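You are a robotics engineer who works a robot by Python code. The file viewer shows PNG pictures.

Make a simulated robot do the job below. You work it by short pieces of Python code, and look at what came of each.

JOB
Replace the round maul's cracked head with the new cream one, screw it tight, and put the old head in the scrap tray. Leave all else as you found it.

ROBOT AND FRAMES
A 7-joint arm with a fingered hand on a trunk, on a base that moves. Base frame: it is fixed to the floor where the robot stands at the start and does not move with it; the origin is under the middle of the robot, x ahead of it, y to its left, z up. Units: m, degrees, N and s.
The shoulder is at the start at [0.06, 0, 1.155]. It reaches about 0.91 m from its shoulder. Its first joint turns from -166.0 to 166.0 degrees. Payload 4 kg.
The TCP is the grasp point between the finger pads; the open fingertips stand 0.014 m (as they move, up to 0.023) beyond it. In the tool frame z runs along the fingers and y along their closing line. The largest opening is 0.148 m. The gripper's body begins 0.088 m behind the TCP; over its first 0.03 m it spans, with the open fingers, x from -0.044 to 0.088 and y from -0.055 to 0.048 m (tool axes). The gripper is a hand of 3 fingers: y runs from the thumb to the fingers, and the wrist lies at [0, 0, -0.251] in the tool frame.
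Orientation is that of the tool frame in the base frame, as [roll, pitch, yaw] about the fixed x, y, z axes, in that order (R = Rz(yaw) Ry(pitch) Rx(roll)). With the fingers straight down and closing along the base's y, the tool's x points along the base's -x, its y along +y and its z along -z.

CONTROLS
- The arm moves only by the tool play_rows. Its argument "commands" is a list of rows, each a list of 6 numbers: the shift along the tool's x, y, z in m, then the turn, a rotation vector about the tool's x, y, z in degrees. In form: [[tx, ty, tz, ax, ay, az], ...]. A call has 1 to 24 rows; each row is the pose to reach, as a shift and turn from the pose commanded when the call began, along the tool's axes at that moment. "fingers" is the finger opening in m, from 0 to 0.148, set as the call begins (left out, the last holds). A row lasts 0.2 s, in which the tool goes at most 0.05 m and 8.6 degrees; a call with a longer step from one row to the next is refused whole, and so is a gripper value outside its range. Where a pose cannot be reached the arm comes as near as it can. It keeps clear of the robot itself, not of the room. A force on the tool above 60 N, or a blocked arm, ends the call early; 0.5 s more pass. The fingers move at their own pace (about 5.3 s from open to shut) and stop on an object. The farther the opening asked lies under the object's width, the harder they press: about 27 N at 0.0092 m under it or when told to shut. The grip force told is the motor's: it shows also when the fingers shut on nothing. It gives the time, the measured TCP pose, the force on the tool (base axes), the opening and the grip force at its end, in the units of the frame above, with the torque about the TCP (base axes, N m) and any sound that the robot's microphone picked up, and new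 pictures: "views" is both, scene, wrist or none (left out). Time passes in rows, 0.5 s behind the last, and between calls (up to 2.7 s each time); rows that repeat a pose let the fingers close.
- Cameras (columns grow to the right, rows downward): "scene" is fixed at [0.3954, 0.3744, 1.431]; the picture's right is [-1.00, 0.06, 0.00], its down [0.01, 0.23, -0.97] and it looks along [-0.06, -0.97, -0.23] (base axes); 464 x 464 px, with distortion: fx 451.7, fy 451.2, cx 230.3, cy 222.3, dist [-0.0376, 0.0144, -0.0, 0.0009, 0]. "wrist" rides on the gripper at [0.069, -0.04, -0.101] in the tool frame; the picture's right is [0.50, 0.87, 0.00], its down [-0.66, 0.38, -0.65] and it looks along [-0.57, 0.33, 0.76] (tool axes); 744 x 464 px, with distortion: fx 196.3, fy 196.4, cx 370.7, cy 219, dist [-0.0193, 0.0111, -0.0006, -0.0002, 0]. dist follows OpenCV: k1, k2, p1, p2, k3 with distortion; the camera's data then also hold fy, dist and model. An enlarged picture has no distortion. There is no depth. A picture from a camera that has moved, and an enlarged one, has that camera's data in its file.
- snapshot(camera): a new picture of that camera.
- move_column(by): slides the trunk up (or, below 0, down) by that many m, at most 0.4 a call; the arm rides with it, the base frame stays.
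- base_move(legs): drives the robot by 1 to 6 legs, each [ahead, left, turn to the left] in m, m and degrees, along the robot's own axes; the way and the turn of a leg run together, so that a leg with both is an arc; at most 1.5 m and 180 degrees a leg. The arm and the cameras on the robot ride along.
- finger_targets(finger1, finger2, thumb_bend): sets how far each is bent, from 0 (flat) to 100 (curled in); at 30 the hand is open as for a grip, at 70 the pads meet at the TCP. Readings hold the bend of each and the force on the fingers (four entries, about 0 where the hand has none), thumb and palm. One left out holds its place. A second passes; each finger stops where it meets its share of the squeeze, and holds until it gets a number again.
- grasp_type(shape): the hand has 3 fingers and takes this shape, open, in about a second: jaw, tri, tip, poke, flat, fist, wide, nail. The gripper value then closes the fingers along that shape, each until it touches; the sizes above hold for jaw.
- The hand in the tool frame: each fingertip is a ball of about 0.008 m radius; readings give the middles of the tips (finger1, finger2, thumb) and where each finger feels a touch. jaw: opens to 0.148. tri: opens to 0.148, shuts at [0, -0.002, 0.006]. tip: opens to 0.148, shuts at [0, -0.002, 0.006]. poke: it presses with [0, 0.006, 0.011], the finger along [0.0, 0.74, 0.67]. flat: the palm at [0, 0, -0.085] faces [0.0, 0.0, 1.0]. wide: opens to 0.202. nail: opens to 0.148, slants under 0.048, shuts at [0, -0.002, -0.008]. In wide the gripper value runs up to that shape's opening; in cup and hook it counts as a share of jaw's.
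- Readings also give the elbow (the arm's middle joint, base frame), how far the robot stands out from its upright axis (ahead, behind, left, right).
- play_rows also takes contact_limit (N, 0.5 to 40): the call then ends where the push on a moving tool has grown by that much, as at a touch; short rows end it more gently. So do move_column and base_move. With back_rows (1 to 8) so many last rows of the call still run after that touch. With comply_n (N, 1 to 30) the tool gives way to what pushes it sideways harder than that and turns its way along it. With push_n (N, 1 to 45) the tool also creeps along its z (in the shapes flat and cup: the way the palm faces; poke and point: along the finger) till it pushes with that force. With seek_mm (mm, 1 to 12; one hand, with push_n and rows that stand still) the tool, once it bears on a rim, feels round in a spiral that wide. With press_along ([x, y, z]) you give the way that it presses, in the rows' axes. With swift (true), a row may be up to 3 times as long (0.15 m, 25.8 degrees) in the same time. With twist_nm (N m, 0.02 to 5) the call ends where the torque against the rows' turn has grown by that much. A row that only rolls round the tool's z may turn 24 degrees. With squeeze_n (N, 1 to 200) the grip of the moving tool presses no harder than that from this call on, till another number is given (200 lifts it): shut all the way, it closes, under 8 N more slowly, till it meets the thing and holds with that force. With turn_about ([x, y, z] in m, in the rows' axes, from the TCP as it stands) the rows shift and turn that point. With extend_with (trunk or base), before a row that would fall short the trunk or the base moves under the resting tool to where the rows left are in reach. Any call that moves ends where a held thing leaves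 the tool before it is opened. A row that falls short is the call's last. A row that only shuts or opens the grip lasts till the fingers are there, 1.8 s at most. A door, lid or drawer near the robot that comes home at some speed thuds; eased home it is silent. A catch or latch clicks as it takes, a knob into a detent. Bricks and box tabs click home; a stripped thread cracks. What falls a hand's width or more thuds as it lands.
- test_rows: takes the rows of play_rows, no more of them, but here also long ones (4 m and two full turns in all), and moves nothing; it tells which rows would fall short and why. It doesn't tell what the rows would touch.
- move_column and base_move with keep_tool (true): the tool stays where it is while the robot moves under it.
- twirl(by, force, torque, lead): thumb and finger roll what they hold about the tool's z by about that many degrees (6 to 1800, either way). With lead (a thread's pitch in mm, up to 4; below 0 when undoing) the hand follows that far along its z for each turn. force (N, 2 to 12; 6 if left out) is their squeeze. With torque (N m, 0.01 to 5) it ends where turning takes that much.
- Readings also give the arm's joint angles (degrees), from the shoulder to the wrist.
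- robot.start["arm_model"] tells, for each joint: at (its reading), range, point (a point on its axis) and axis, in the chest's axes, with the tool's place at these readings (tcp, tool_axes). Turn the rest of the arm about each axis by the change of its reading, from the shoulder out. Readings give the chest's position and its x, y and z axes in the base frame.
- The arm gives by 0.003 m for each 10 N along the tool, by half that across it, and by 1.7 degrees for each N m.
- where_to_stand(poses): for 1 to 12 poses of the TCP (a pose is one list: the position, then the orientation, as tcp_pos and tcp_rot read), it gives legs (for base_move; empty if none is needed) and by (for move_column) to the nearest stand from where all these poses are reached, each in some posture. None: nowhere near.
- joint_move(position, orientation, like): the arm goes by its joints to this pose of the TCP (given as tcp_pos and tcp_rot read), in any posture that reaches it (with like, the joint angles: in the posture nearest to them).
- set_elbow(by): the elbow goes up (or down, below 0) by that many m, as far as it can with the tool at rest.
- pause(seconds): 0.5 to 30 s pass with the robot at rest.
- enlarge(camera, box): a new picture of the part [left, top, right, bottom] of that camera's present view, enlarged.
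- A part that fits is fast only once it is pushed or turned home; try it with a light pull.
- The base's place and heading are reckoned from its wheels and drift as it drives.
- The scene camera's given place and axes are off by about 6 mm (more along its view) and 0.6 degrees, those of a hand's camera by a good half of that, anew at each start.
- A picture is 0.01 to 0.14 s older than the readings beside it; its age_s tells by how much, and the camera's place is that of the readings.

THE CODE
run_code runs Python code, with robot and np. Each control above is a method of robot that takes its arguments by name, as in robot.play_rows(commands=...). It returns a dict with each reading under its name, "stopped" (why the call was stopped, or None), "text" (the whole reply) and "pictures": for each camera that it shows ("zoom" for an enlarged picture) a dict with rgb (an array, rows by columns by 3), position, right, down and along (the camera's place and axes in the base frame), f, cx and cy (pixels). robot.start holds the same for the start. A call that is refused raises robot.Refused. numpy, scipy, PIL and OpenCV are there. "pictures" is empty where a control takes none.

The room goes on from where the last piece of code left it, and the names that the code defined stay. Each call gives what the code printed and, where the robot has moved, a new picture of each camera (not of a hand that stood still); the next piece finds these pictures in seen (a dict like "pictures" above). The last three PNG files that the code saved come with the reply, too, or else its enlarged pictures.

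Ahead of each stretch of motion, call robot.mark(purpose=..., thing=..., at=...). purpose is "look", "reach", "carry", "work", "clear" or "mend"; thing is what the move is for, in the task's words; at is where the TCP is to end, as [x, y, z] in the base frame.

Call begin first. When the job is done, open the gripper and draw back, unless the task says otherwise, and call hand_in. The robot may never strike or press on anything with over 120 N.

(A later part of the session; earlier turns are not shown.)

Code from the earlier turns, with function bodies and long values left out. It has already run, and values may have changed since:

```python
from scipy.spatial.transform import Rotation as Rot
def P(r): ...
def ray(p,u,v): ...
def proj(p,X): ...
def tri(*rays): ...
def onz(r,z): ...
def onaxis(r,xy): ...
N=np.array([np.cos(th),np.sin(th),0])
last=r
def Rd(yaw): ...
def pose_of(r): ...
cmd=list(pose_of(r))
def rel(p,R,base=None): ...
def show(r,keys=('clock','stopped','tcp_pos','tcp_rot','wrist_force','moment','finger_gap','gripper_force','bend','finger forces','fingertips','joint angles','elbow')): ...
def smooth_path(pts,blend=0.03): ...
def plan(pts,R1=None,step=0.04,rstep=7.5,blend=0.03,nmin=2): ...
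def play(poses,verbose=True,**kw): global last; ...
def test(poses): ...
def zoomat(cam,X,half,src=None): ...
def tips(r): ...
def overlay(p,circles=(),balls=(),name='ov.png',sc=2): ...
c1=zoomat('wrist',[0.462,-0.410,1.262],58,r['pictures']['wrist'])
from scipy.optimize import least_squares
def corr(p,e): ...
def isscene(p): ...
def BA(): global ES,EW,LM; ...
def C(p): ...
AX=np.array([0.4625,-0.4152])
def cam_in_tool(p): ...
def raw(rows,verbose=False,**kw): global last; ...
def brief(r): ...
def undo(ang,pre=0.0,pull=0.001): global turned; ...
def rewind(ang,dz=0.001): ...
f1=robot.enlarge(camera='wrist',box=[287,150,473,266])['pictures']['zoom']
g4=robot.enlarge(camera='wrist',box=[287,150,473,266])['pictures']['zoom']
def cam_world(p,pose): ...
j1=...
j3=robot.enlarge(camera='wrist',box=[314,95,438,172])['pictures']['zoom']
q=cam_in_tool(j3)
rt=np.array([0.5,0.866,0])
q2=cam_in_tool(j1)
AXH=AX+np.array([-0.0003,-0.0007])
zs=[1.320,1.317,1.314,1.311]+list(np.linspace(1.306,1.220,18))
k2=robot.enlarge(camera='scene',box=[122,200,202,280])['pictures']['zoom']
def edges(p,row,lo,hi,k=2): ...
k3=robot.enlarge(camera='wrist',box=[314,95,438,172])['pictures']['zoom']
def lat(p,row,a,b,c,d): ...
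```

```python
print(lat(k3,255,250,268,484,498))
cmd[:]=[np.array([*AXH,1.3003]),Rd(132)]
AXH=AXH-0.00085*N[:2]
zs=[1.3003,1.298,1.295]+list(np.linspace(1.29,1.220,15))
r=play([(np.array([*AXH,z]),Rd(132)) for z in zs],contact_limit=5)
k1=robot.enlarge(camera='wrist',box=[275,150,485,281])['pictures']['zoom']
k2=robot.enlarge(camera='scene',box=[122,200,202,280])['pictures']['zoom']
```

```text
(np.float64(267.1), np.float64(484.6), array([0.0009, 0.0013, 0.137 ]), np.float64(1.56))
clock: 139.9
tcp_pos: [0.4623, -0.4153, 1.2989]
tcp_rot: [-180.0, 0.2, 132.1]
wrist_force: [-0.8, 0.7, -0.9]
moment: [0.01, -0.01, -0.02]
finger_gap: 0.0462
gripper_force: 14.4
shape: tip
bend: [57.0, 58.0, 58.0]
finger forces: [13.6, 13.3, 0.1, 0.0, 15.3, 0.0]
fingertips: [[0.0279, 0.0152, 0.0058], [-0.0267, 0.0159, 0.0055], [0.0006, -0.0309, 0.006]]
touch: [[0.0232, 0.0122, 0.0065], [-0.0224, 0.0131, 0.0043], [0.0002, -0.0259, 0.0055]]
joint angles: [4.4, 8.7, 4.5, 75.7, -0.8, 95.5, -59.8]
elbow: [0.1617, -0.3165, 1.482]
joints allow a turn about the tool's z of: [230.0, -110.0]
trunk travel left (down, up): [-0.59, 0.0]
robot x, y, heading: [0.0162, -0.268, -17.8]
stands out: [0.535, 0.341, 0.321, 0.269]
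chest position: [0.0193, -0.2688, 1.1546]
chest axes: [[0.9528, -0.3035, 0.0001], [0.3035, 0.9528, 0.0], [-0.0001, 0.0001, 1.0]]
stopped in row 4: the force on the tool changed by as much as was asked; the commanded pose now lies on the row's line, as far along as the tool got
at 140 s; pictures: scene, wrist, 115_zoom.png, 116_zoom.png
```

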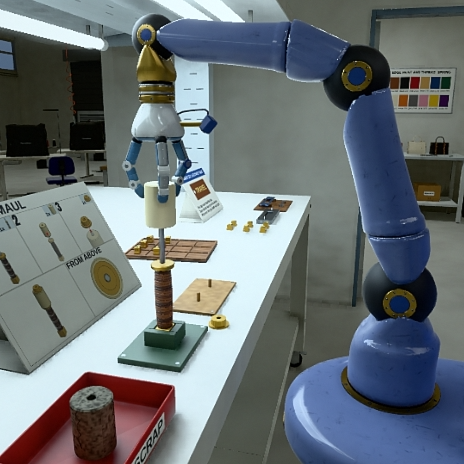

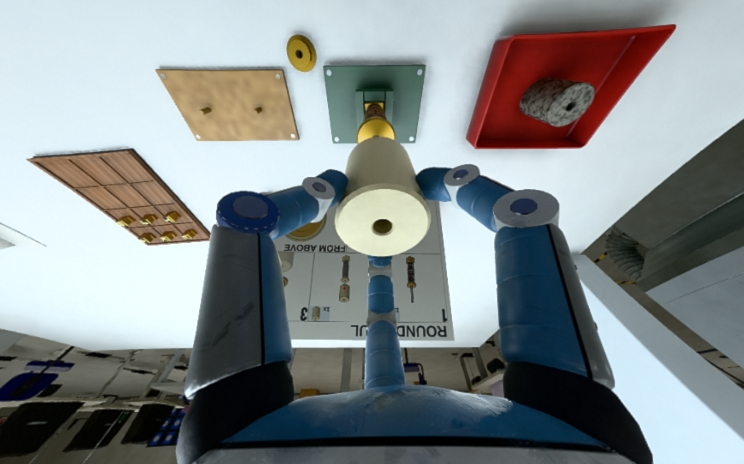

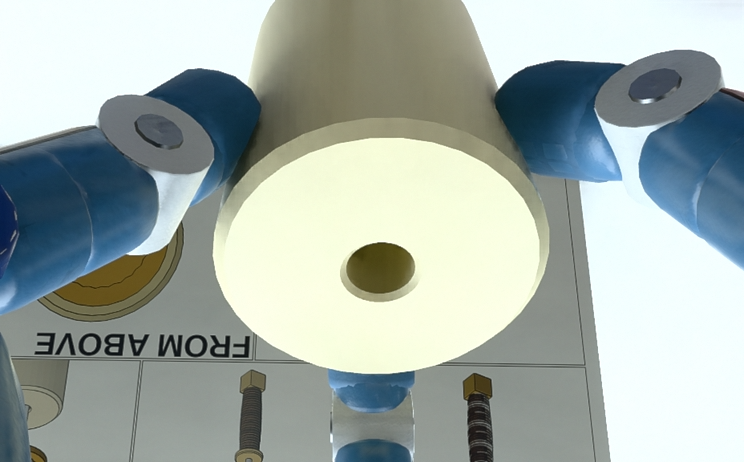

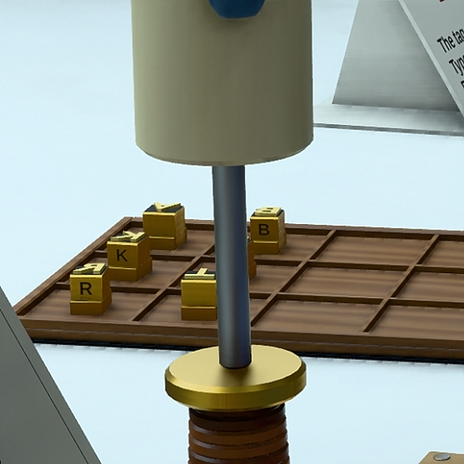

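```python
def meas(p):
    for row in (40,80,120):
        l,r_=edges(p,row,120,148),edges(p,row,300,325); print('head',row,onaxis(ray(C(p),(l+r_)/2,row),AX)*1000)
    for row in (175,200,335):
        l,r_=edges(p,row,205,222),edges(p,row,242,256); print('rod',row,onaxis(ray(C(p),(l+r_)/2,row),AX)*1000)
meas(k2)
cmd[:]=[np.array([*AXH,1.2997]),Rd(132)]
robot.mark(purpose='mend',thing="the new cream head, caught on the rod's shank",at=[0.461,-0.4155,1.302])
AXH=AXH-0.0004*N[:2]
r=play([(np.array([*AXH,1.302]),Rd(132))]*2,verbose=False);brief(r)
k2=robot.enlarge(camera='scene',box=[122,200,202,280])['pictures']['zoom']; meas(k2)
k3=robot.enlarge(camera='wrist',box=[314,95,438,172])['pictures']['zoom']
print(lat(k3,400,185,225,560,600),lat(k3,440,175,215,575,615),lat(k3,252,250,268,482,498))
```

```text
head 40 [ 463.1724 -415.1372 1272.195 ]
head 80 [ 463.3304 -415.1223 1259.7567]
head 120 [ 463.5261 -415.1038 1247.2275]
rod 175 [ 462.7221 -415.1794 1229.804 ]
rod 200 [ 462.7256 -415.1791 1221.8384]
rod 335 [ 462.8356 -415.1688 1178.1728]
{'clock': 140.6, 'stopped': None, 'tcp_pos': [0.4616, -0.4154, 1.3014], 'tcp_rot': [179.9, 0.2, 132.1], 'wrist_force': [-0.5, 0.0, -2.6], 'moment': [-0.01, 0.03, 0.01], 'finger_gap': 0.0463, 'finger forces': [13.5, 13.5, 0.1, 0.0, 15.0, 0.0]} j7 -59.9
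head 40 [ 462.7042 -415.1811 1272.18  ]
head 80 [ 462.828  -415.1695 1259.7392]
head 120 [ 463.0857 -415.1454 1247.2111]
rod 175 [ 462.5915 -415.1915 1229.7987]
rod 200 [ 462.6085 -415.19   1221.8335]
rod 335 [ 462.7145 -415.1801 1178.1666]
(np.float64(200.7), np.float64(580.5), array([0.0009, 0.0012, 0.0714]), np.float64(1.48)) (np.float64(191.8), np.float64(595.9), array([0.0008, 0.0012, 0.0581]), np.float64(1.44)) (np.float64(264.8), np.float64(485.2), array([0.0008, 0.0012, 0.1388]), np.float64(1.43))
at 141 s; pictures: scene, wrist, 119_zoom.png, 120_zoom.png
```

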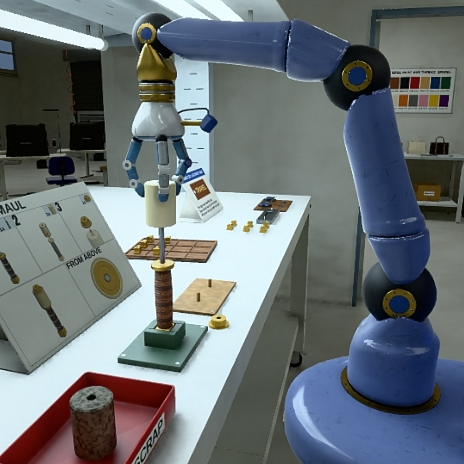

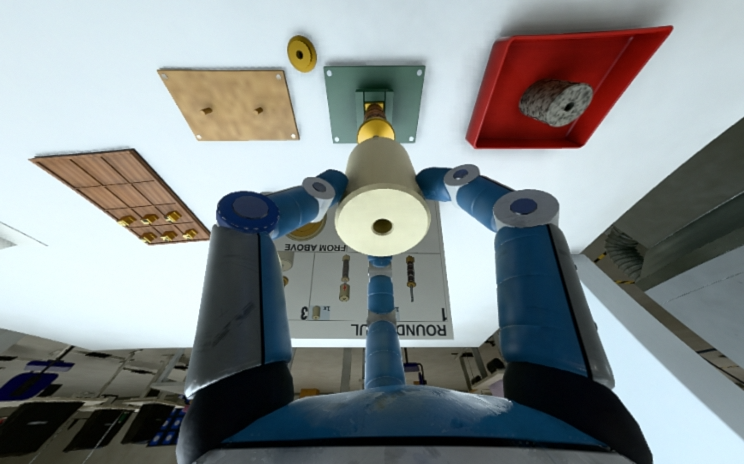

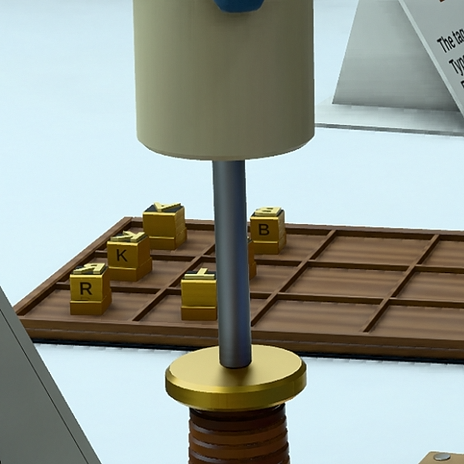

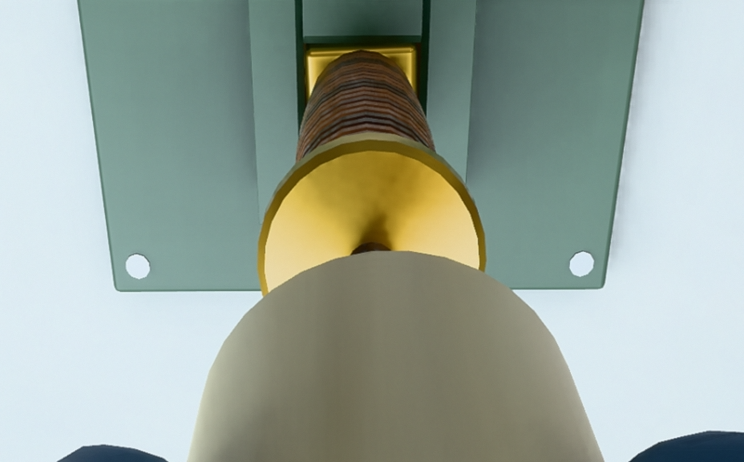

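```python
robot.mark(purpose='carry',thing="the new cream head, onto the maul's rod",at=[0.461,-0.4157,1.227])
AXH=AXH+np.array([0,-0.0002]); tilt=Rot.from_euler('y',0.65,degrees=True)
pl=[(np.array([*AXH,1.302]),tilt*Rd(132))]*2+[(np.array([*AXH,z]),tilt*Rd(y)) for z,y in [(1.3005,132),(1.299,135),(1.2975,139),(1.296,143),(1.293,145)]]+[(np.array([*AXH,z]),tilt*Rd(145)) for z in np.linspace(1.289,1.220,15)]
r=play(pl,contact_limit=5)
k1=robot.enlarge(camera='wrist',box=[275,150,485,281])['pictures']['zoom']
k2=robot.enlarge(camera='scene',box=[122,200,202,280])['pictures']['zoom']
```

```text
clock: 145.5
tcp_pos: [0.4606, -0.4155, 1.2282]
tcp_rot: [-179.4, -0.2, 144.8]
wrist_force: [-1.3, 0.4, -0.7]
moment: [0.0, 0.0, -0.01]
finger_gap: 0.0455
gripper_force: 14.1
shape: tip
bend: [58.0, 57.0, 58.0]
finger forces: [13.0, 12.8, 0.0, 0.0, 14.7, 0.1]
fingertips: [[0.0273, 0.0157, 0.0065], [-0.0287, 0.0148, 0.0051], [0.0006, -0.0309, 0.006]]
touch: [[0.0225, 0.0127, 0.0053], [-0.0223, 0.0135, 0.0059], [0.0001, -0.0262, 0.0053]]
joint angles: [5.3, 7.8, 5.4, 89.4, -1.2, 83.3, -72.4]
elbow: [0.1545, -0.3139, 1.4847]
joints allow a turn about the tool's z of: [250.0, -100.0]
trunk travel left (down, up): [-0.59, 0.0]
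robot x, y, heading: [0.0161, -0.268, -17.8]
stands out: [0.536, 0.341, 0.321, 0.269]
chest position: [0.0195, -0.2689, 1.1547]
chest axes: [[0.9528, -0.3035, -0.0001], [0.3035, 0.9528, 0.0], [0.0001, 0.0, 1.0]]
stopped in row 22: the force on the tool changed by as much as was asked; the commanded pose now lies on the row's line, as far along as the tool got
at 146 s; pictures: scene, wrist, 123_zoom.png, 124_zoom.png
```

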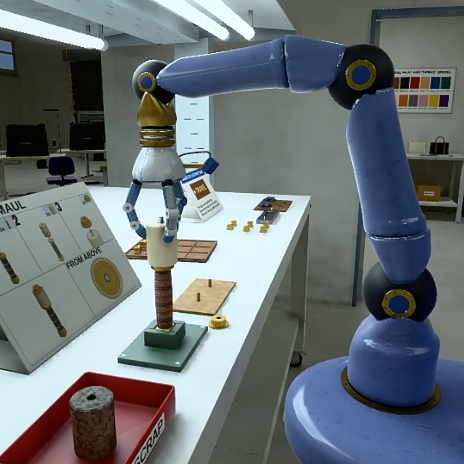

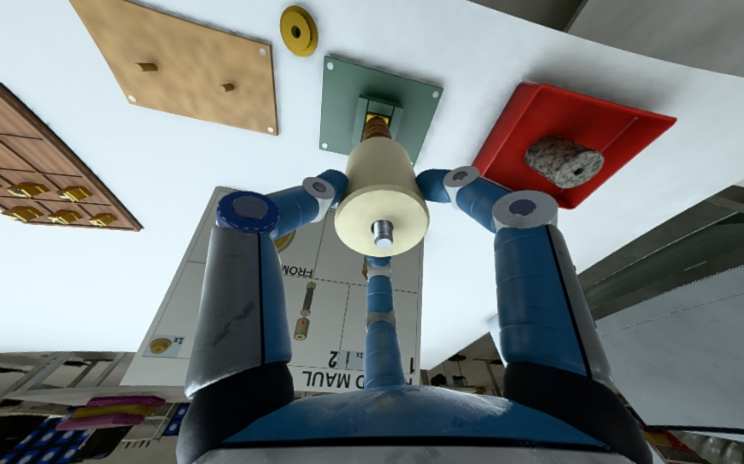

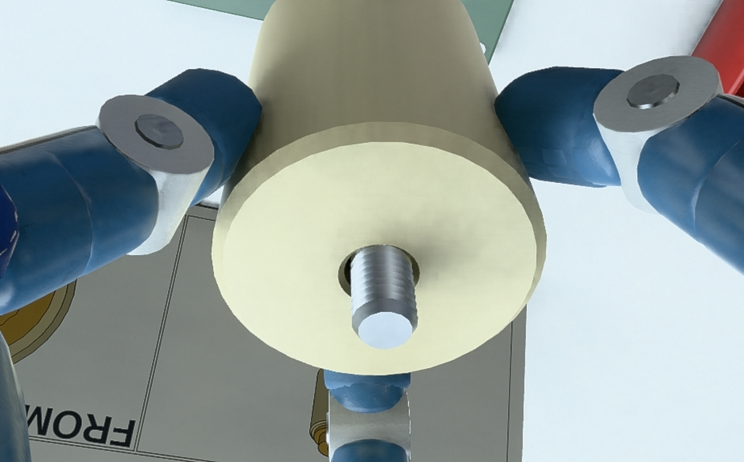

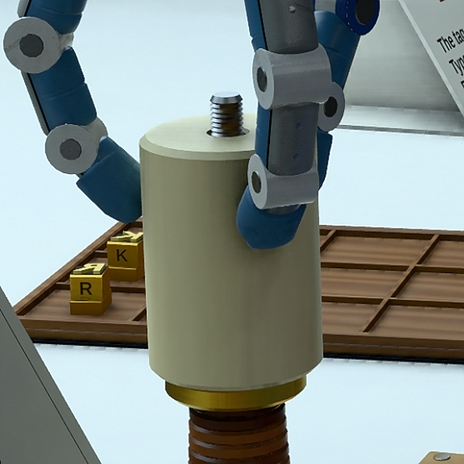

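```python
print(robot.test_rows(commands=[[0,0,0,0,0,0]])['text'])
cmd[:]=[np.array([*AXH,1.2285]),tilt*Rd(145)]
robot.mark(purpose='clear',thing="the new cream head",at=[0.462,-0.4155,1.278])
r=play([(cmd[0].copy(),cmd[1])]*3+plan([[0.462,-0.4155,1.278]],Rd(142),step=0.03),fingers=0.068,verbose=False);brief(r)
robot.mark(purpose='reach',thing="the brass nut",at=[0.3575,-0.498,1.0205])
NP=np.array([0.3575,-0.498])
r=play(plan([[*NP,1.288],[*NP,1.04]],Rd(132),blend=0.055),fingers=0.046,verbose=False);brief(r)
m1=robot.enlarge(camera='wrist',box=[287,130,473,246])['pictures']['zoom']; m1pose=(cmd[0].copy(),cmd[1])
m2=robot.enlarge(camera='scene',box=[122,200,202,280])['pictures']['zoom']
m3=robot.enlarge(camera='scene',box=[180,270,260,350])['pictures']['zoom']
```

```text
every row is in reach
fingertips at the last pose, as now bent (base frame): [[0.448, -0.387, 1.222], [0.493, -0.419, 1.223], [0.443, -0.441, 1.222]]
{'clock': 148.0, 'stopped': None, 'tcp_pos': [0.462, -0.4161, 1.2761], 'tcp_rot': [-179.6, 0.0, 141.9], 'wrist_force': [0.4, -1.1, -0.6], 'moment': [0.01, -0.01, 0.03], 'finger_gap': 0.0664, 'finger forces': [0.0, 0.0, 0.0, 0.0, 0.0, 0.0]} j7 -69.6
{'clock': 150.7, 'stopped': None, 'tcp_pos': [0.3589, -0.499, 1.0393], 'tcp_rot': [-179.7, 0.2, 131.8], 'wrist_force': [-0.6, -1.4, -0.1], 'moment': [0.0, -0.03, 0.03], 'finger_gap': 0.0454, 'finger forces': [0.1, 0.0, 0.1, 0.0, 0.0, 0.1]} j7 -79.0
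at 151 s; pictures: scene, wrist, 129_zoom.png, 130_zoom.png, 131_zoom.png
```

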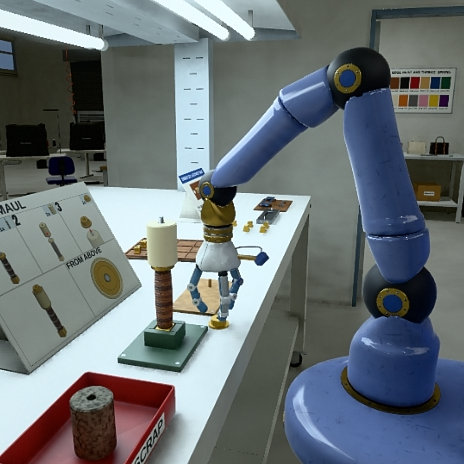

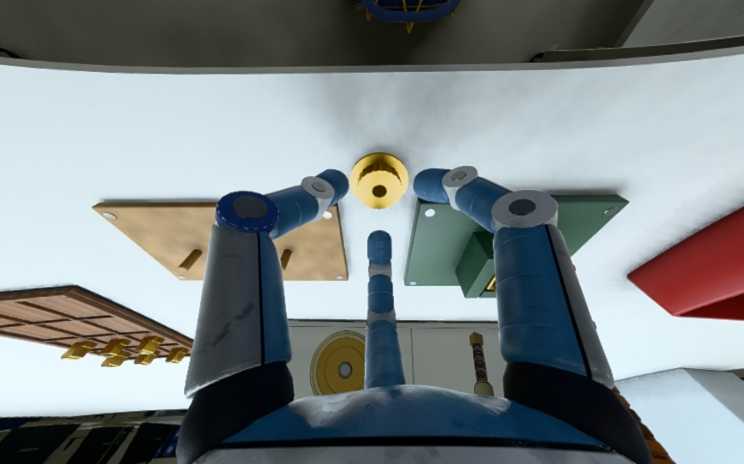

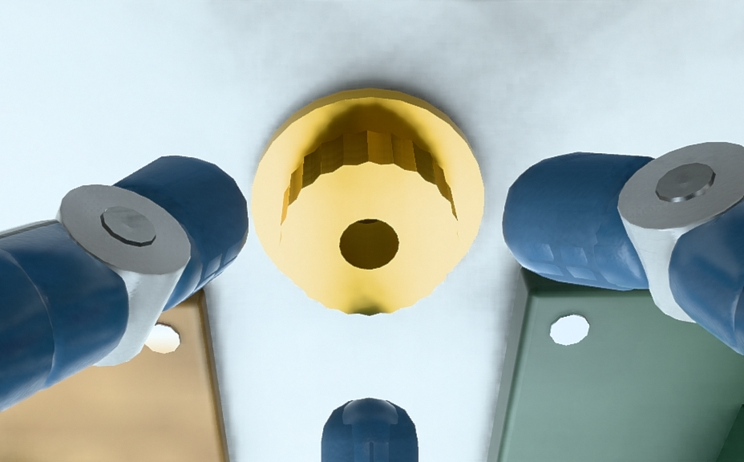

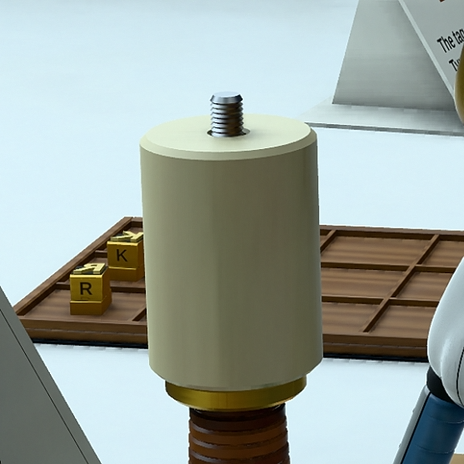

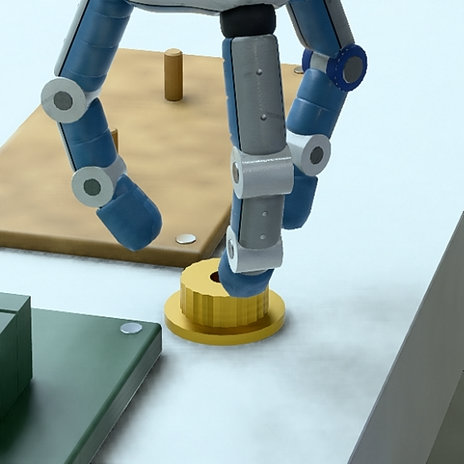

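```python
q=cam_in_tool(m1)
print(onaxis(ray(q,369.5,244),(0,0)),onz(ray(q,369.5,244),0.022), 'held before',onaxis(ray(cam_in_tool(f1),383,239),(0,0)))
print('flange dia',[np.linalg.norm(onz(ray(q,252,195),z)-onz(ray(q,484,193),z)) for z in (0.025,0.027)],'ref',np.linalg.norm(onz(ray(cam_in_tool(c1),284.5,208),0.0348)-onz(ray(cam_in_tool(c1),512,203),0.0348)))
print(onaxis(ray(C(m3),225,312),NP),[ (t,proj(C(m3),t)) for t in tips(r)])
off=onz(ray(q,369.5,244),0.022)[:2]-np.array([0.0001,0.0005])
print('off',off)
assert np.linalg.norm(off)<0.003
cmd[1]=Rot.from_euler('xyz',[-179.75,0.2,131.9],degrees=True)
NP2=NP+cmd[1].apply([*off,0])[:2]
r=play(plan([[*NP2,1.03],[*NP2,1.0205]],Rd(132),step=0.008,blend=0.004),verbose=False);brief(r)
r=raw([[0,0,0,0,0,0]]*4,fingers=0.0,squeeze_n=12,verbose=True)
m4=robot.enlarge(camera='wrist',box=[287,150,473,266])['pictures']['zoom']
if not r['stopped'] and 0.025<r['finger_gap']<0.032:
    robot.mark(purpose='carry',thing="the brass nut, onto the rod",at=[0.4625,-0.4152,1.268])
    r=play(plan([[*NP2,1.297],[*AX,1.297],[*AX,1.284]],Rd(222),blend=[0.055,0.013]))
    n1=robot.enlarge(camera='wrist',box=[287,130,473,246])['pictures']['zoom']
    n2=robot.enlarge(camera='scene',box=[122,175,202,255])['pictures']['zoom']
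```

```text
[0.0005 0.0008 0.0226] [0.0008 0.0006 0.022 ] held before [0.0013 0.0018 0.0006]
flange dia [np.float64(0.04037381129970577), np.float64(0.04104129504060633)] ref 0.044253215823317926
[ 0.3585 -0.498   1.0037] [(array([ 0.3527, -0.4693,  1.0329]), array([244.3297, 271.9308])), (array([ 0.3888, -0.5096,  1.0338]), array([139.8861, 223.5011])), (array([ 0.3363, -0.5197,  1.034 ]), array([282.5199, 207.8484]))]
off [0.0007 0.0001]
{'clock': 151.9, 'stopped': None, 'tcp_pos': [0.3572, -0.4975, 1.0211], 'tcp_rot': [179.9, 0.1, 131.9], 'wrist_force': [-0.5, -0.4, -0.4], 'moment': [0.03, 0.01, 0.02], 'finger_gap': 0.0454, 'finger forces': [0.0, 0.0, 0.0, 0.0, 0.1, 0.1]} j7 -79.9
clock: 153.6
tcp_pos: [0.3581, -0.4987, 1.0199]
tcp_rot: [179.9, 0.2, 131.8]
wrist_force: [0.3, 0.0, 0.2]
mean force: [-0.13, 0.08, 0.06]
moment: [-0.01, 0.0, 0.0]
finger_gap: 0.0273
gripper_force: 11.6
shape: tip
bend: [64.0, 63.0, 63.0]
finger forces: [10.6, 10.0, 0.0, 0.0, 10.1, 0.0]
fingertips: [[0.0182, 0.0098, 0.0053], [-0.0187, 0.011, 0.005], [-0.0006, -0.0197, 0.0048]]
touch: [[0.0125, 0.0083, 0.0054], [-0.0141, 0.0084, 0.0055], [-0.0006, -0.0158, 0.005]]
joint angles: [15.5, 11.0, -4.1, 125.0, 1.2, 43.9, -79.9]
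elbow: [0.1583, -0.3442, 1.4768]
joints allow a turn about the tool's z of: [310.0, -100.0]
trunk travel left (down, up): [-0.59, 0.0]
robot x, y, heading: [0.0162, -0.268, -17.8]
stands out: [0.455, 0.341, 0.321, 0.269]
chest position: [0.0195, -0.2689, 1.1547]
chest axes: [[0.9528, -0.3035, -0.0001], [0.3035, 0.9528, 0.0], [0.0001, 0.0, 1.0]]
clock: 156.9
tcp_pos: [0.4626, -0.4148, 1.2833]
tcp_rot: [-180.0, -0.1, -138.0]
wrist_force: [1.0, 0.7, -1.4]
moment: [0.0, -0.01, 0.0]
finger_gap: 0.0273
gripper_force: 12.0
shape: tip
bend: [64.0, 63.0, 63.0]
finger forces: [10.5, 9.9, 0.0, 0.1, 10.0, 0.1]
fingertips: [[0.0176, 0.0096, 0.0052], [-0.0187, 0.0101, 0.0043], [-0.0003, -0.0197, 0.0064]]
touch: [[0.0135, 0.0083, 0.0052], [-0.014, 0.0097, 0.0048], [0.0003, -0.0147, 0.0062]]
joint angles: [6.5, 8.3, 6.7, 79.1, -1.1, 92.7, -149.6]
elbow: [0.1549, -0.3176, 1.481]
joints allow a turn about the tool's z of: [320.0, -20.0]
trunk travel left (down, up): [-0.59, 0.0]
robot x, y, heading: [0.0162, -0.268, -17.8]
stands out: [0.526, 0.341, 0.321, 0.269]
chest position: [0.0195, -0.2689, 1.1547]
chest axes: [[0.9528, -0.3035, -0.0001], [0.3035, 0.9528, 0.0], [0.0001, 0.0, 1.0]]
at 157 s; pictures: scene, wrist, 135_zoom.png, 137_zoom.png, 138_zoom.png
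```

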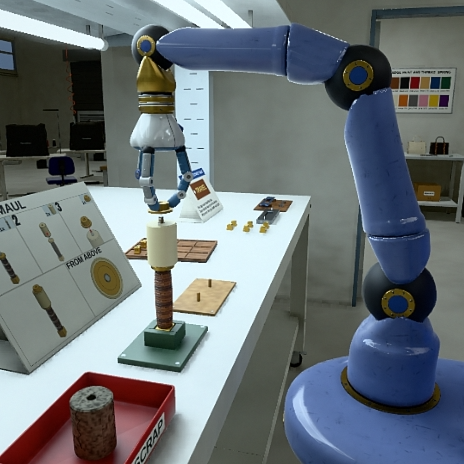

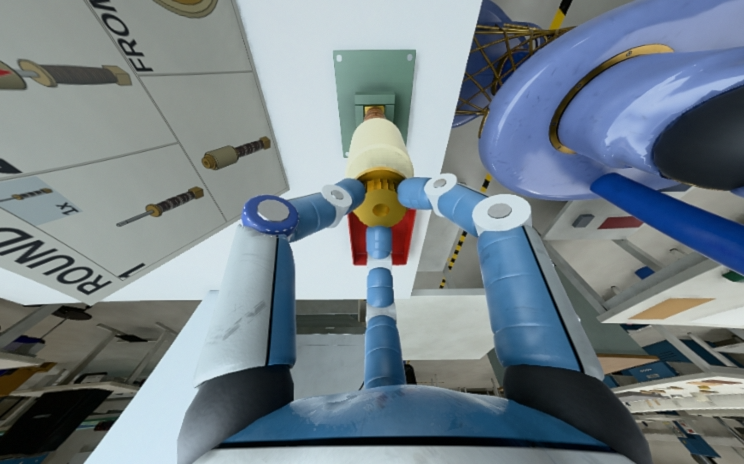

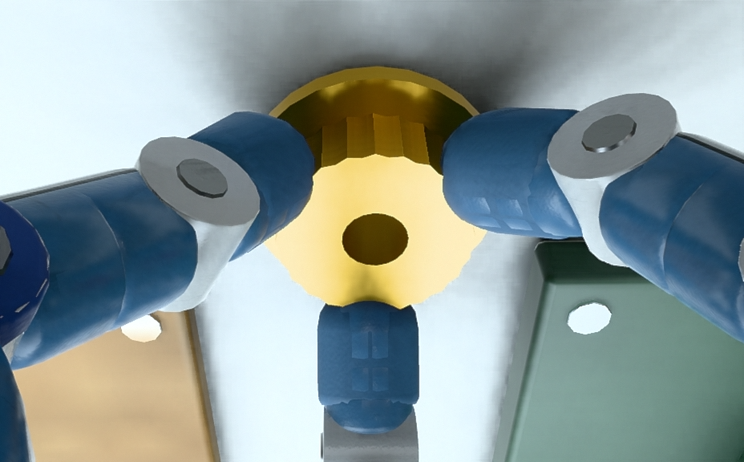

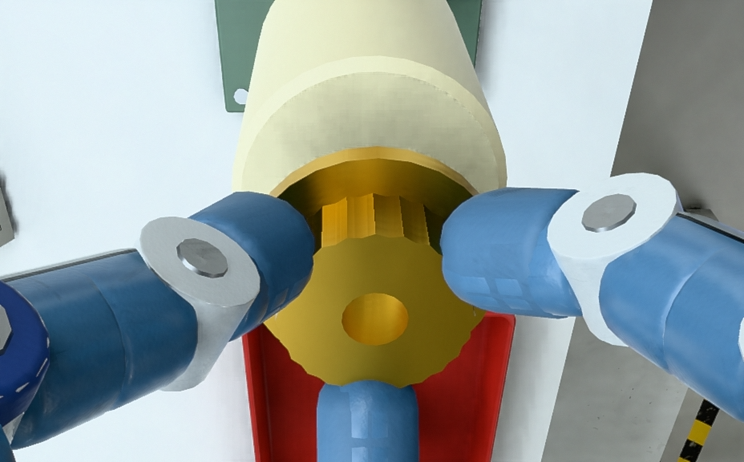

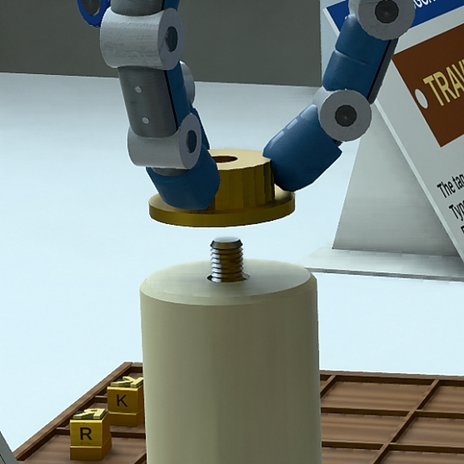

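```python
a=onaxis(ray(C(n2),221,158.5),AX); b=onaxis(ray(C(n2),228.5,278.5),AX); c=onaxis(ray(C(n2),226.5,240.5),AX)
l,r_=edges(n2,205,140,158,1),edges(n2,203,288,304,1)
print(a,b,c,onaxis(ray(C(n2),(l+r_)/2,204),AX))
q=cam_in_tool(n1)
for z0 in (0.0005,0.0015,0.0025):
    nt=onz(ray(q,375.5,319),z0); zh=z0+a[2]-b[2]
    pts=np.array([onz(ray(q,u,v),zh+0.002)[:2] for u,v in [(372,56),(233,175),(507,172),(300,77),(440,75)]])
    s=least_squares(lambda x:np.linalg.norm(pts-x[:2],axis=1)-x[2],[0,0,0.027])
    s2=least_squares(lambda x:np.linalg.norm(pts-x[:2],axis=1)-0.0268,[0,0])
    print(z0,nt,s.x,s2.x,'head-nut world mm',1000*cmd[1].apply([*(s2.x-nt[:2]),0]))
overlay(q,circles=[((*s2.x,zh+0.002),0.0268),((*s2.x,zh),0.0248),(nt,0.016),(nt,0.0052),(nt+[0,0,0.0122],0.0218),(nt+[0,0,0.017],0.0218)])
```

```text
[ 0.4631 -0.4151  1.2804] [ 0.4622 -0.4152  1.243 ] [ 0.4623 -0.4152  1.2549] [ 0.4634 -0.4151  1.2663]
0.0005 [0.0007 0.0007 0.0005] [0.001  0.0012 0.0267] [0.0009 0.0013] head-nut world mm [-0.4416  0.3257  0.    ]
0.0015 [0.0001 0.0012 0.0015] [0.0005 0.0015 0.0269] [0.0006 0.0015] head-nut world mm [-0.5685 -0.1161  0.    ]
0.0025 [-0.0005  0.0016  0.0025] [0.0001 0.0018 0.0271] [0.0004 0.0017] head-nut world mm [-0.6949 -0.5567  0.    ]
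at 157 s; pictures: ov.png
```

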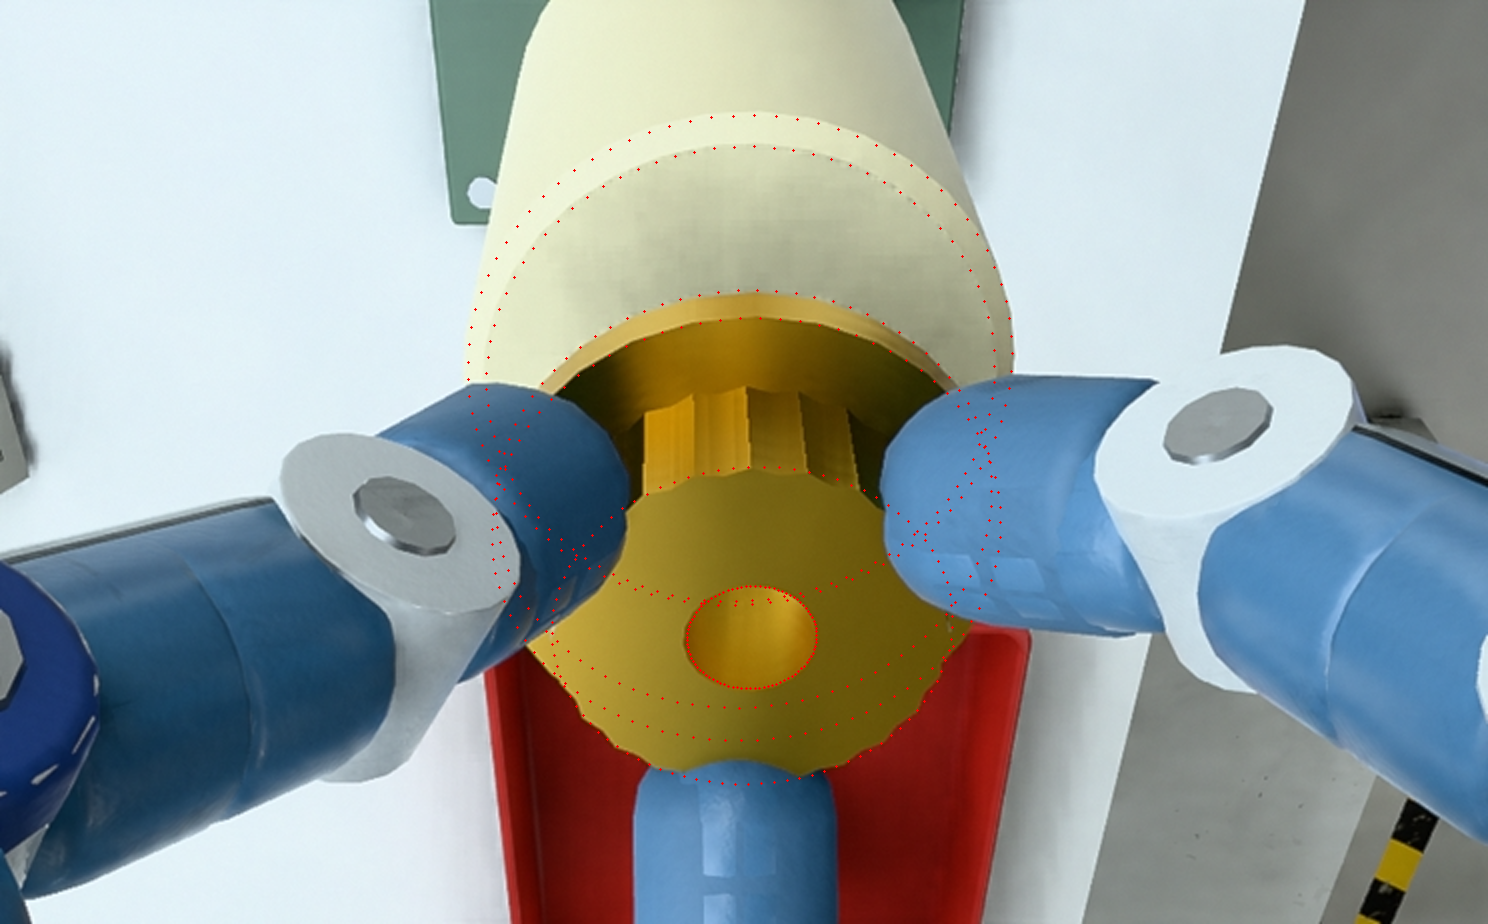

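```python
AXN=AX+np.array([-0.0007,0.0])
r=play([(np.array([*AXN,z]),Rd(222)) for z in np.arange(1.282,1.2635,-0.002)],contact_limit=3)
n1=robot.enlarge(camera='wrist',box=[287,130,473,246])['pictures']['zoom']
n2=robot.enlarge(camera='scene',box=[122,175,202,255])['pictures']['zoom']
```

```text
clock: 159.5
tcp_pos: [0.4623, -0.4159, 1.2679]
tcp_rot: [-179.9, -0.2, -138.1]
wrist_force: [0.4, 0.4, 0.3]
moment: [0.0, -0.01, 0.01]
finger_gap: 0.027
gripper_force: 12.1
shape: tip
bend: [63.0, 63.0, 63.0]
finger forces: [11.5, 11.6, 0.0, 0.0, 10.1, 0.0]
fingertips: [[0.0177, 0.0103, 0.005], [-0.0196, 0.0104, 0.0056], [-0.0004, -0.0201, 0.0043]]
touch: [[0.0132, 0.0094, 0.0049], [-0.0139, 0.0089, 0.0053], [0.0001, -0.0145, 0.0053]]
joint angles: [6.6, 8.0, 6.7, 82.3, -1.0, 89.8, -149.6]
elbow: [0.1529, -0.321, 1.4837]
joints allow a turn about the tool's z of: [320.0, -20.0]
trunk travel left (down, up): [-0.59, 0.0]
robot x, y, heading: [0.0162, -0.268, -17.8]
stands out: [0.526, 0.341, 0.322, 0.269]
chest position: [0.0195, -0.2688, 1.1547]
chest axes: [[0.9528, -0.3035, -0.0001], [0.3035, 0.9528, -0.0001], [0.0001, 0.0001, 1.0]]
stopped in row 10: the force on the tool changed by as much as was asked; the commanded pose now lies on the row's line, as far along as the tool got
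at 159 s; pictures: scene, wrist, 141_zoom.png, 142_zoom.png
```

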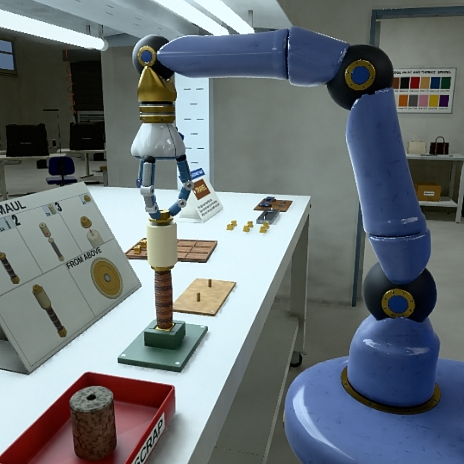

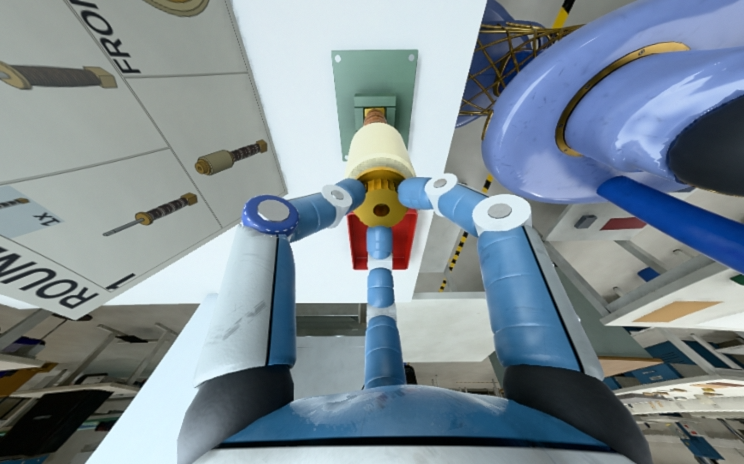

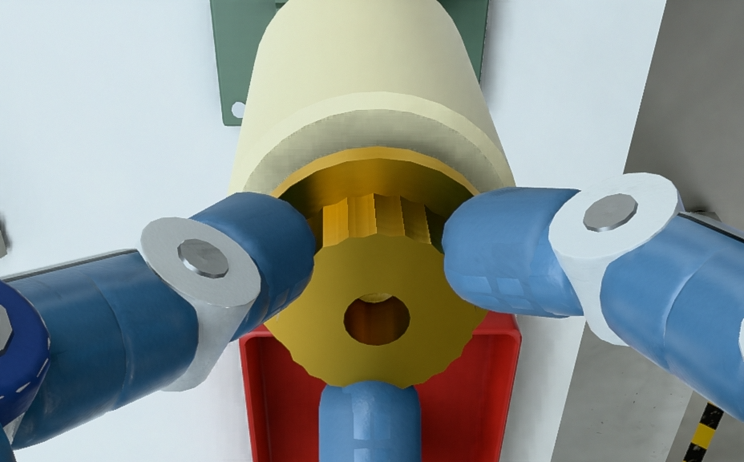

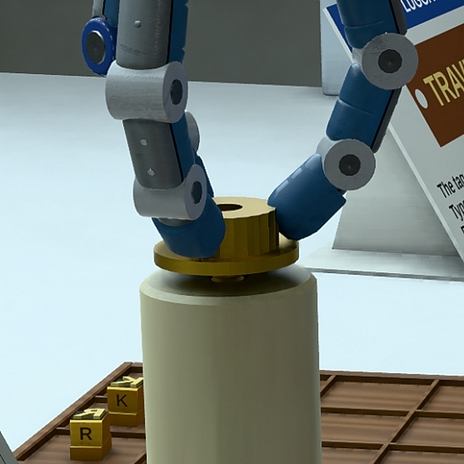

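```python
cmd[:]=[np.array([*AXN,1.2686]),Rd(222)]
robot.mark(purpose='work',thing="screw the brass nut tight on the new head",at=[0.4618,-0.4152,1.2626])
done=0.
def screw(ang,grip=True,push=0.0005,tw=0.3,sq=12,rate=23.9):
    global done
    n=int(np.ceil(ang/rate)); sink=0.0015*ang/360
    rows=([[0,0,0,0,0,0]]*2 if grip else [])+[[0,0,push*min(1,i/3)+sink*i/n,0,0,ang*i/n] for i in range(1,n+1)]
    rows+=[rows[-1]]*2 if len(rows)<=22 else []
    j0=last['joint angles'][6]
    r=raw(rows,fingers=0.0,squeeze_n=sq,twist_nm=tw); done+=r['joint angles'][6]-j0
    return r
r=screw(305,grip=False,rate=18)
n1=robot.enlarge(camera='wrist',box=[287,130,473,246])['pictures']['zoom']
n2=robot.enlarge(camera='scene',box=[122,175,202,255])['pictures']['zoom']
```

```text
{'clock': 163.3, 'stopped': None, 'tcp_pos': [0.4615, -0.4152, 1.2663], 'tcp_rot': [-179.6, -0.1, -82.9], 'wrist_force': [1.0, -0.5, 1.4], 'mean force': [0.87, -0.09, 1.81], 'moment': [-0.02, -0.02, 0.02], 'finger_gap': 0.0272, 'finger forces': [11.4, 11.4, 0.0, 0.0, 10.7, 0.0]} j7 152.7
at 163 s; pictures: scene, wrist, 145_zoom.png, 146_zoom.png
```

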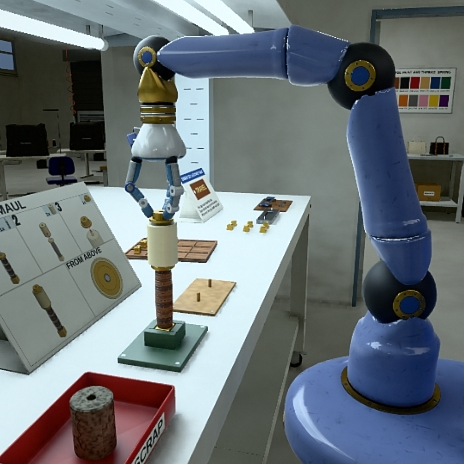

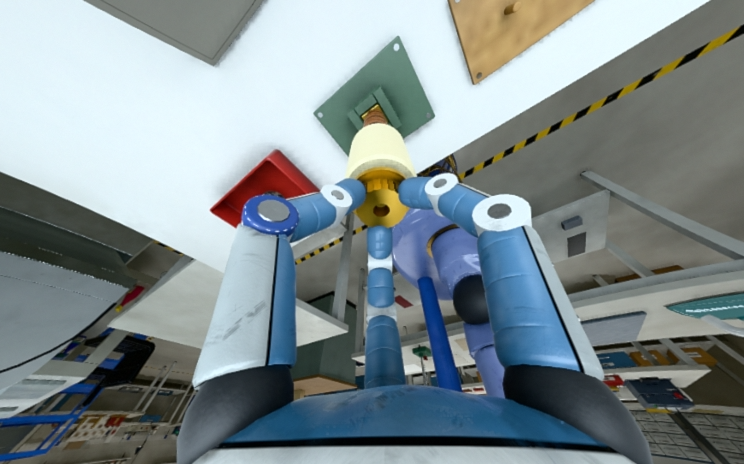

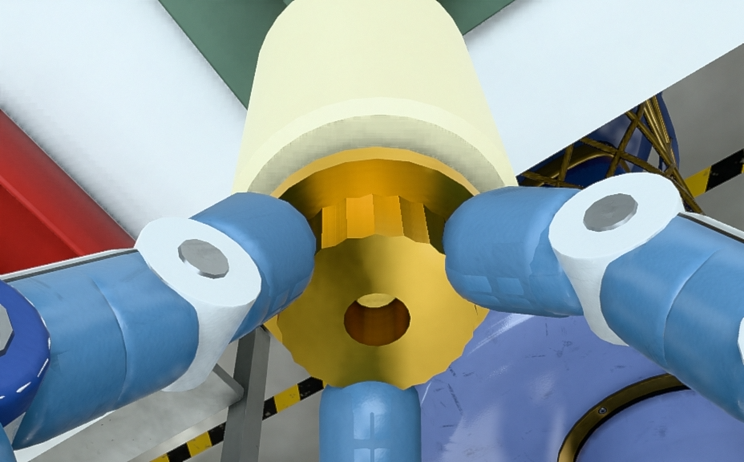

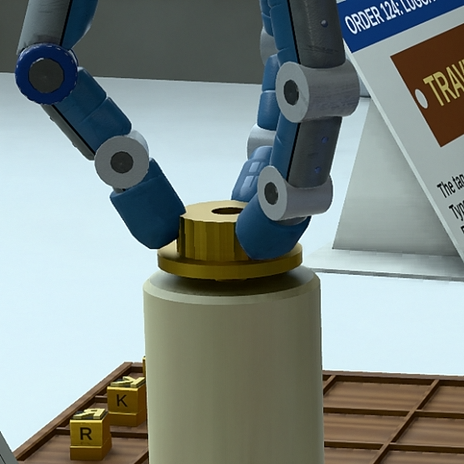

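```python
def rewind2(ang,dz=-0.0005,dxy=(0,0)):
    n=int(np.ceil(abs(ang)/23.9)); s=cmd[1].inv().apply([*dxy,0])
    rows=[[s[0],s[1],0,0,0,0]]+[[s[0],s[1],dz*i/n,0,0,ang*i/n] for i in range(0 if any(dxy) else 1,n+1)]
    return raw(rows,fingers=0.040)
for k in range(3):
    r=rewind2(-310,dxy=(0.0007,0) if k==0 else (0,0))
    if r['stopped']: break
    r=screw(310)
    if r['stopped']: print(r['text']); break
print(done/360,cmd[0])
n1=robot.enlarge(camera='wrist',box=[287,130,473,246])['pictures']['zoom']
n2=robot.enlarge(camera='scene',box=[122,175,202,255])['pictures']['zoom']
```

```text
{'clock': 167.6, 'stopped': None, 'tcp_pos': [0.4627, -0.4162, 1.2649], 'tcp_rot': [180.0, -0.2, -132.9], 'wrist_force': [0.7, -0.1, -0.2], 'moment': [0.0, 0.0, 0.01], 'finger_gap': 0.0399, 'finger forces': [0.1, 0.0, 0.1, 0.0, 0.1, 0.1]} j7 -154.5
{'clock': 172.1, 'stopped': None, 'tcp_pos': [0.4622, -0.4158, 1.2653], 'tcp_rot': [-179.9, 0.1, -82.7], 'wrist_force': [0.4, 0.0, -0.3], 'mean force': [-0.15, 0.24, 0.16], 'moment': [-0.03, 0.01, 0.04], 'finger_gap': 0.0278, 'finger forces': [10.8, 10.2, 0.1, 0.0, 11.9, 0.0]} j7 152.5
{'clock': 176.2, 'stopped': None, 'tcp_pos': [0.4619, -0.4159, 1.2623], 'tcp_rot': [179.8, 0.0, -132.8], 'wrist_force': [0.1, -0.7, 0.7], 'moment': [0.02, 0.0, 0.02], 'finger_gap': 0.0392, 'finger forces': [0.1, 0.0, 0.0, 0.1, 0.0, 0.0]} j7 -154.7
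{'clock': 180.6, 'stopped': None, 'tcp_pos': [0.4624, -0.4159, 1.2629], 'tcp_rot': [-180.0, 0.4, -82.9], 'wrist_force': [-0.9, 0.2, 0.1], 'mean force': [-0.48, 0.1, 0.2], 'moment': [0.03, 0.03, 0.03], 'finger_gap': 0.0263, 'finger forces': [9.6, 13.7, 0.0, 0.1, 12.3, 0.1]} j7 152.7
{'clock': 184.7, 'stopped': None, 'tcp_pos': [0.4627, -0.4151, 1.2644], 'tcp_rot': [179.8, 0.0, -132.8], 'wrist_force': [0.7, 0.7, -0.5], 'moment': [0.02, -0.01, -0.01], 'finger_gap': 0.039, 'finger forces': [0.1, 0.1, 0.1, 0.1, 0.1, 0.0]} j7 -154.5
{'clock': 189.1, 'stopped': None, 'tcp_pos': [0.4621, -0.4143, 1.2615], 'tcp_rot': [179.9, 0.1, -83.0], 'wrist_force': [0.8, 0.4, 0.9], 'mean force': [0.26, -0.16, 0.13], 'moment': [0.0, 0.03, 0.07], 'finger_gap': 0.027, 'finger forces': [11.6, 12.6, 0.0, 0.0, 9.8, 0.0]} j7 153.1
3.4008333333333334 [ 0.4625 -0.4152  1.263 ]
at 189 s; pictures: scene, wrist, 154_zoom.png, 155_zoom.png
```

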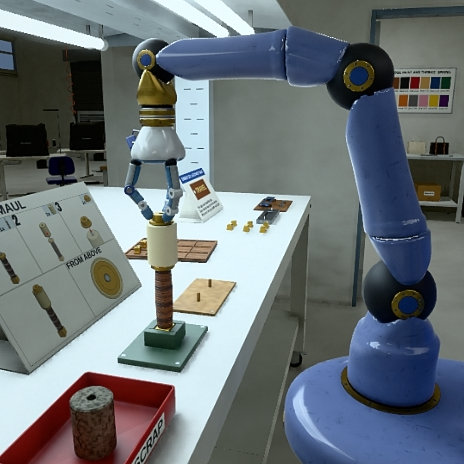

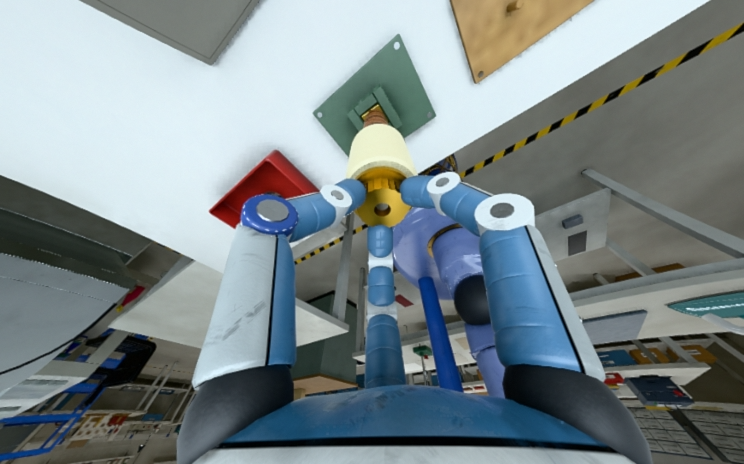

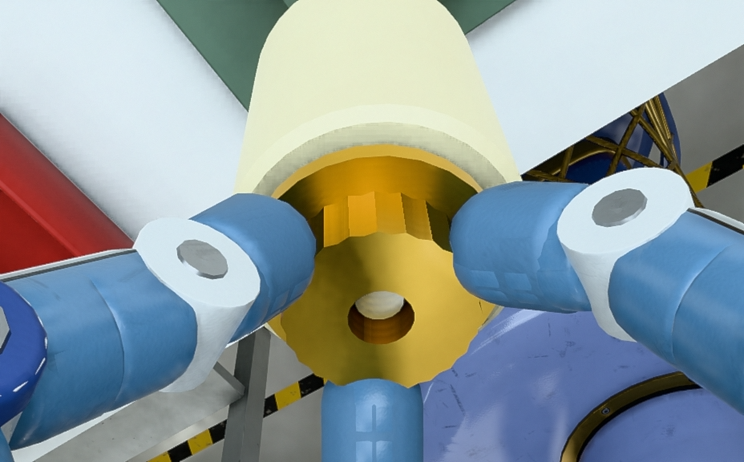

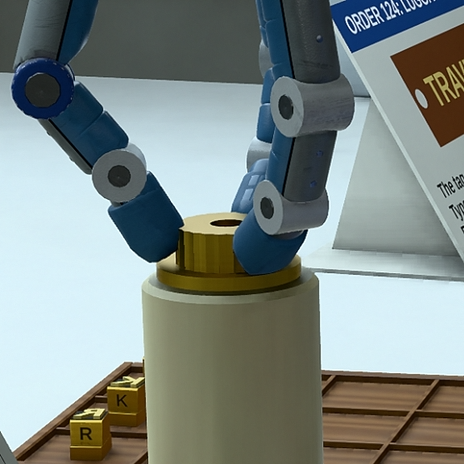

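```python
r=rewind2(-315)
angs=[0,0,0]+list(np.arange(22,177,22))+list(176+np.arange(1,14)*8)
rows=[[0,0,0.0015*a/360,0,0,a] for a in angs]
j0=r['joint angles'][6]
r=raw(rows,fingers=0.0,squeeze_n=200,twist_nm=0.25,verbose=True)
print('turned',r['joint angles'][6]-j0)
n1=robot.enlarge(camera='wrist',box=[287,130,473,246])['pictures']['zoom']
n2=robot.enlarge(camera='scene',box=[122,175,202,255])['pictures']['zoom']
```

```text
{'clock': 193.4, 'stopped': None, 'tcp_pos': [0.4617, -0.4159, 1.2606], 'tcp_rot': [179.9, 0.1, -127.8], 'wrist_force': [0.0, -1.0, 0.4], 'moment': [-0.01, 0.03, 0.01], 'finger_gap': 0.0396, 'finger forces': [0.0, 0.0, 0.0, 0.0, 0.0, 0.0]} j7 -159.5
clock: 199.6
tcp_pos: [0.463, -0.4161, 1.2607]
tcp_rot: [179.4, -0.4, -47.8]
wrist_force: [-1.1, 0.2, -0.1]
moment: [-0.28, 0.09, 0.22]
finger_gap: 0.0272
gripper_force: 26.8
shape: tip
bend: [62.0, 63.0, 62.0]
finger forces: [25.4, 21.9, 0.0, 0.0, 23.5, 0.0]
fingertips: [[0.0244, 0.0027, 0.0062], [-0.012, 0.0201, 0.0062], [-0.0001, -0.0187, 0.0043]]
touch: [[0.0226, 0.0051, 0.0144], [-0.0127, 0.0159, 0.0151], [0.0011, -0.0148, 0.0037]]
joint angles: [-7.2, 7.9, -8.8, 83.6, 0.6, 88.5, 118.5]
elbow: [0.1578, -0.3075, 1.4827]
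joints allow a turn about the tool's z of: [50.0, -290.0]
trunk travel left (down, up): [-0.59, 0.0]
robot x, y, heading: [0.0162, -0.268, -17.8]
stands out: [0.575, 0.341, 0.321, 0.269]
chest position: [0.0195, -0.269, 1.1546]
chest axes: [[0.9528, -0.3035, -0.0002], [0.3035, 0.9528, 0.0001], [0.0001, -0.0001, 1.0]]
turned 278.0
at 200 s; pictures: scene, wrist, 159_zoom.png, 160_zoom.png
```

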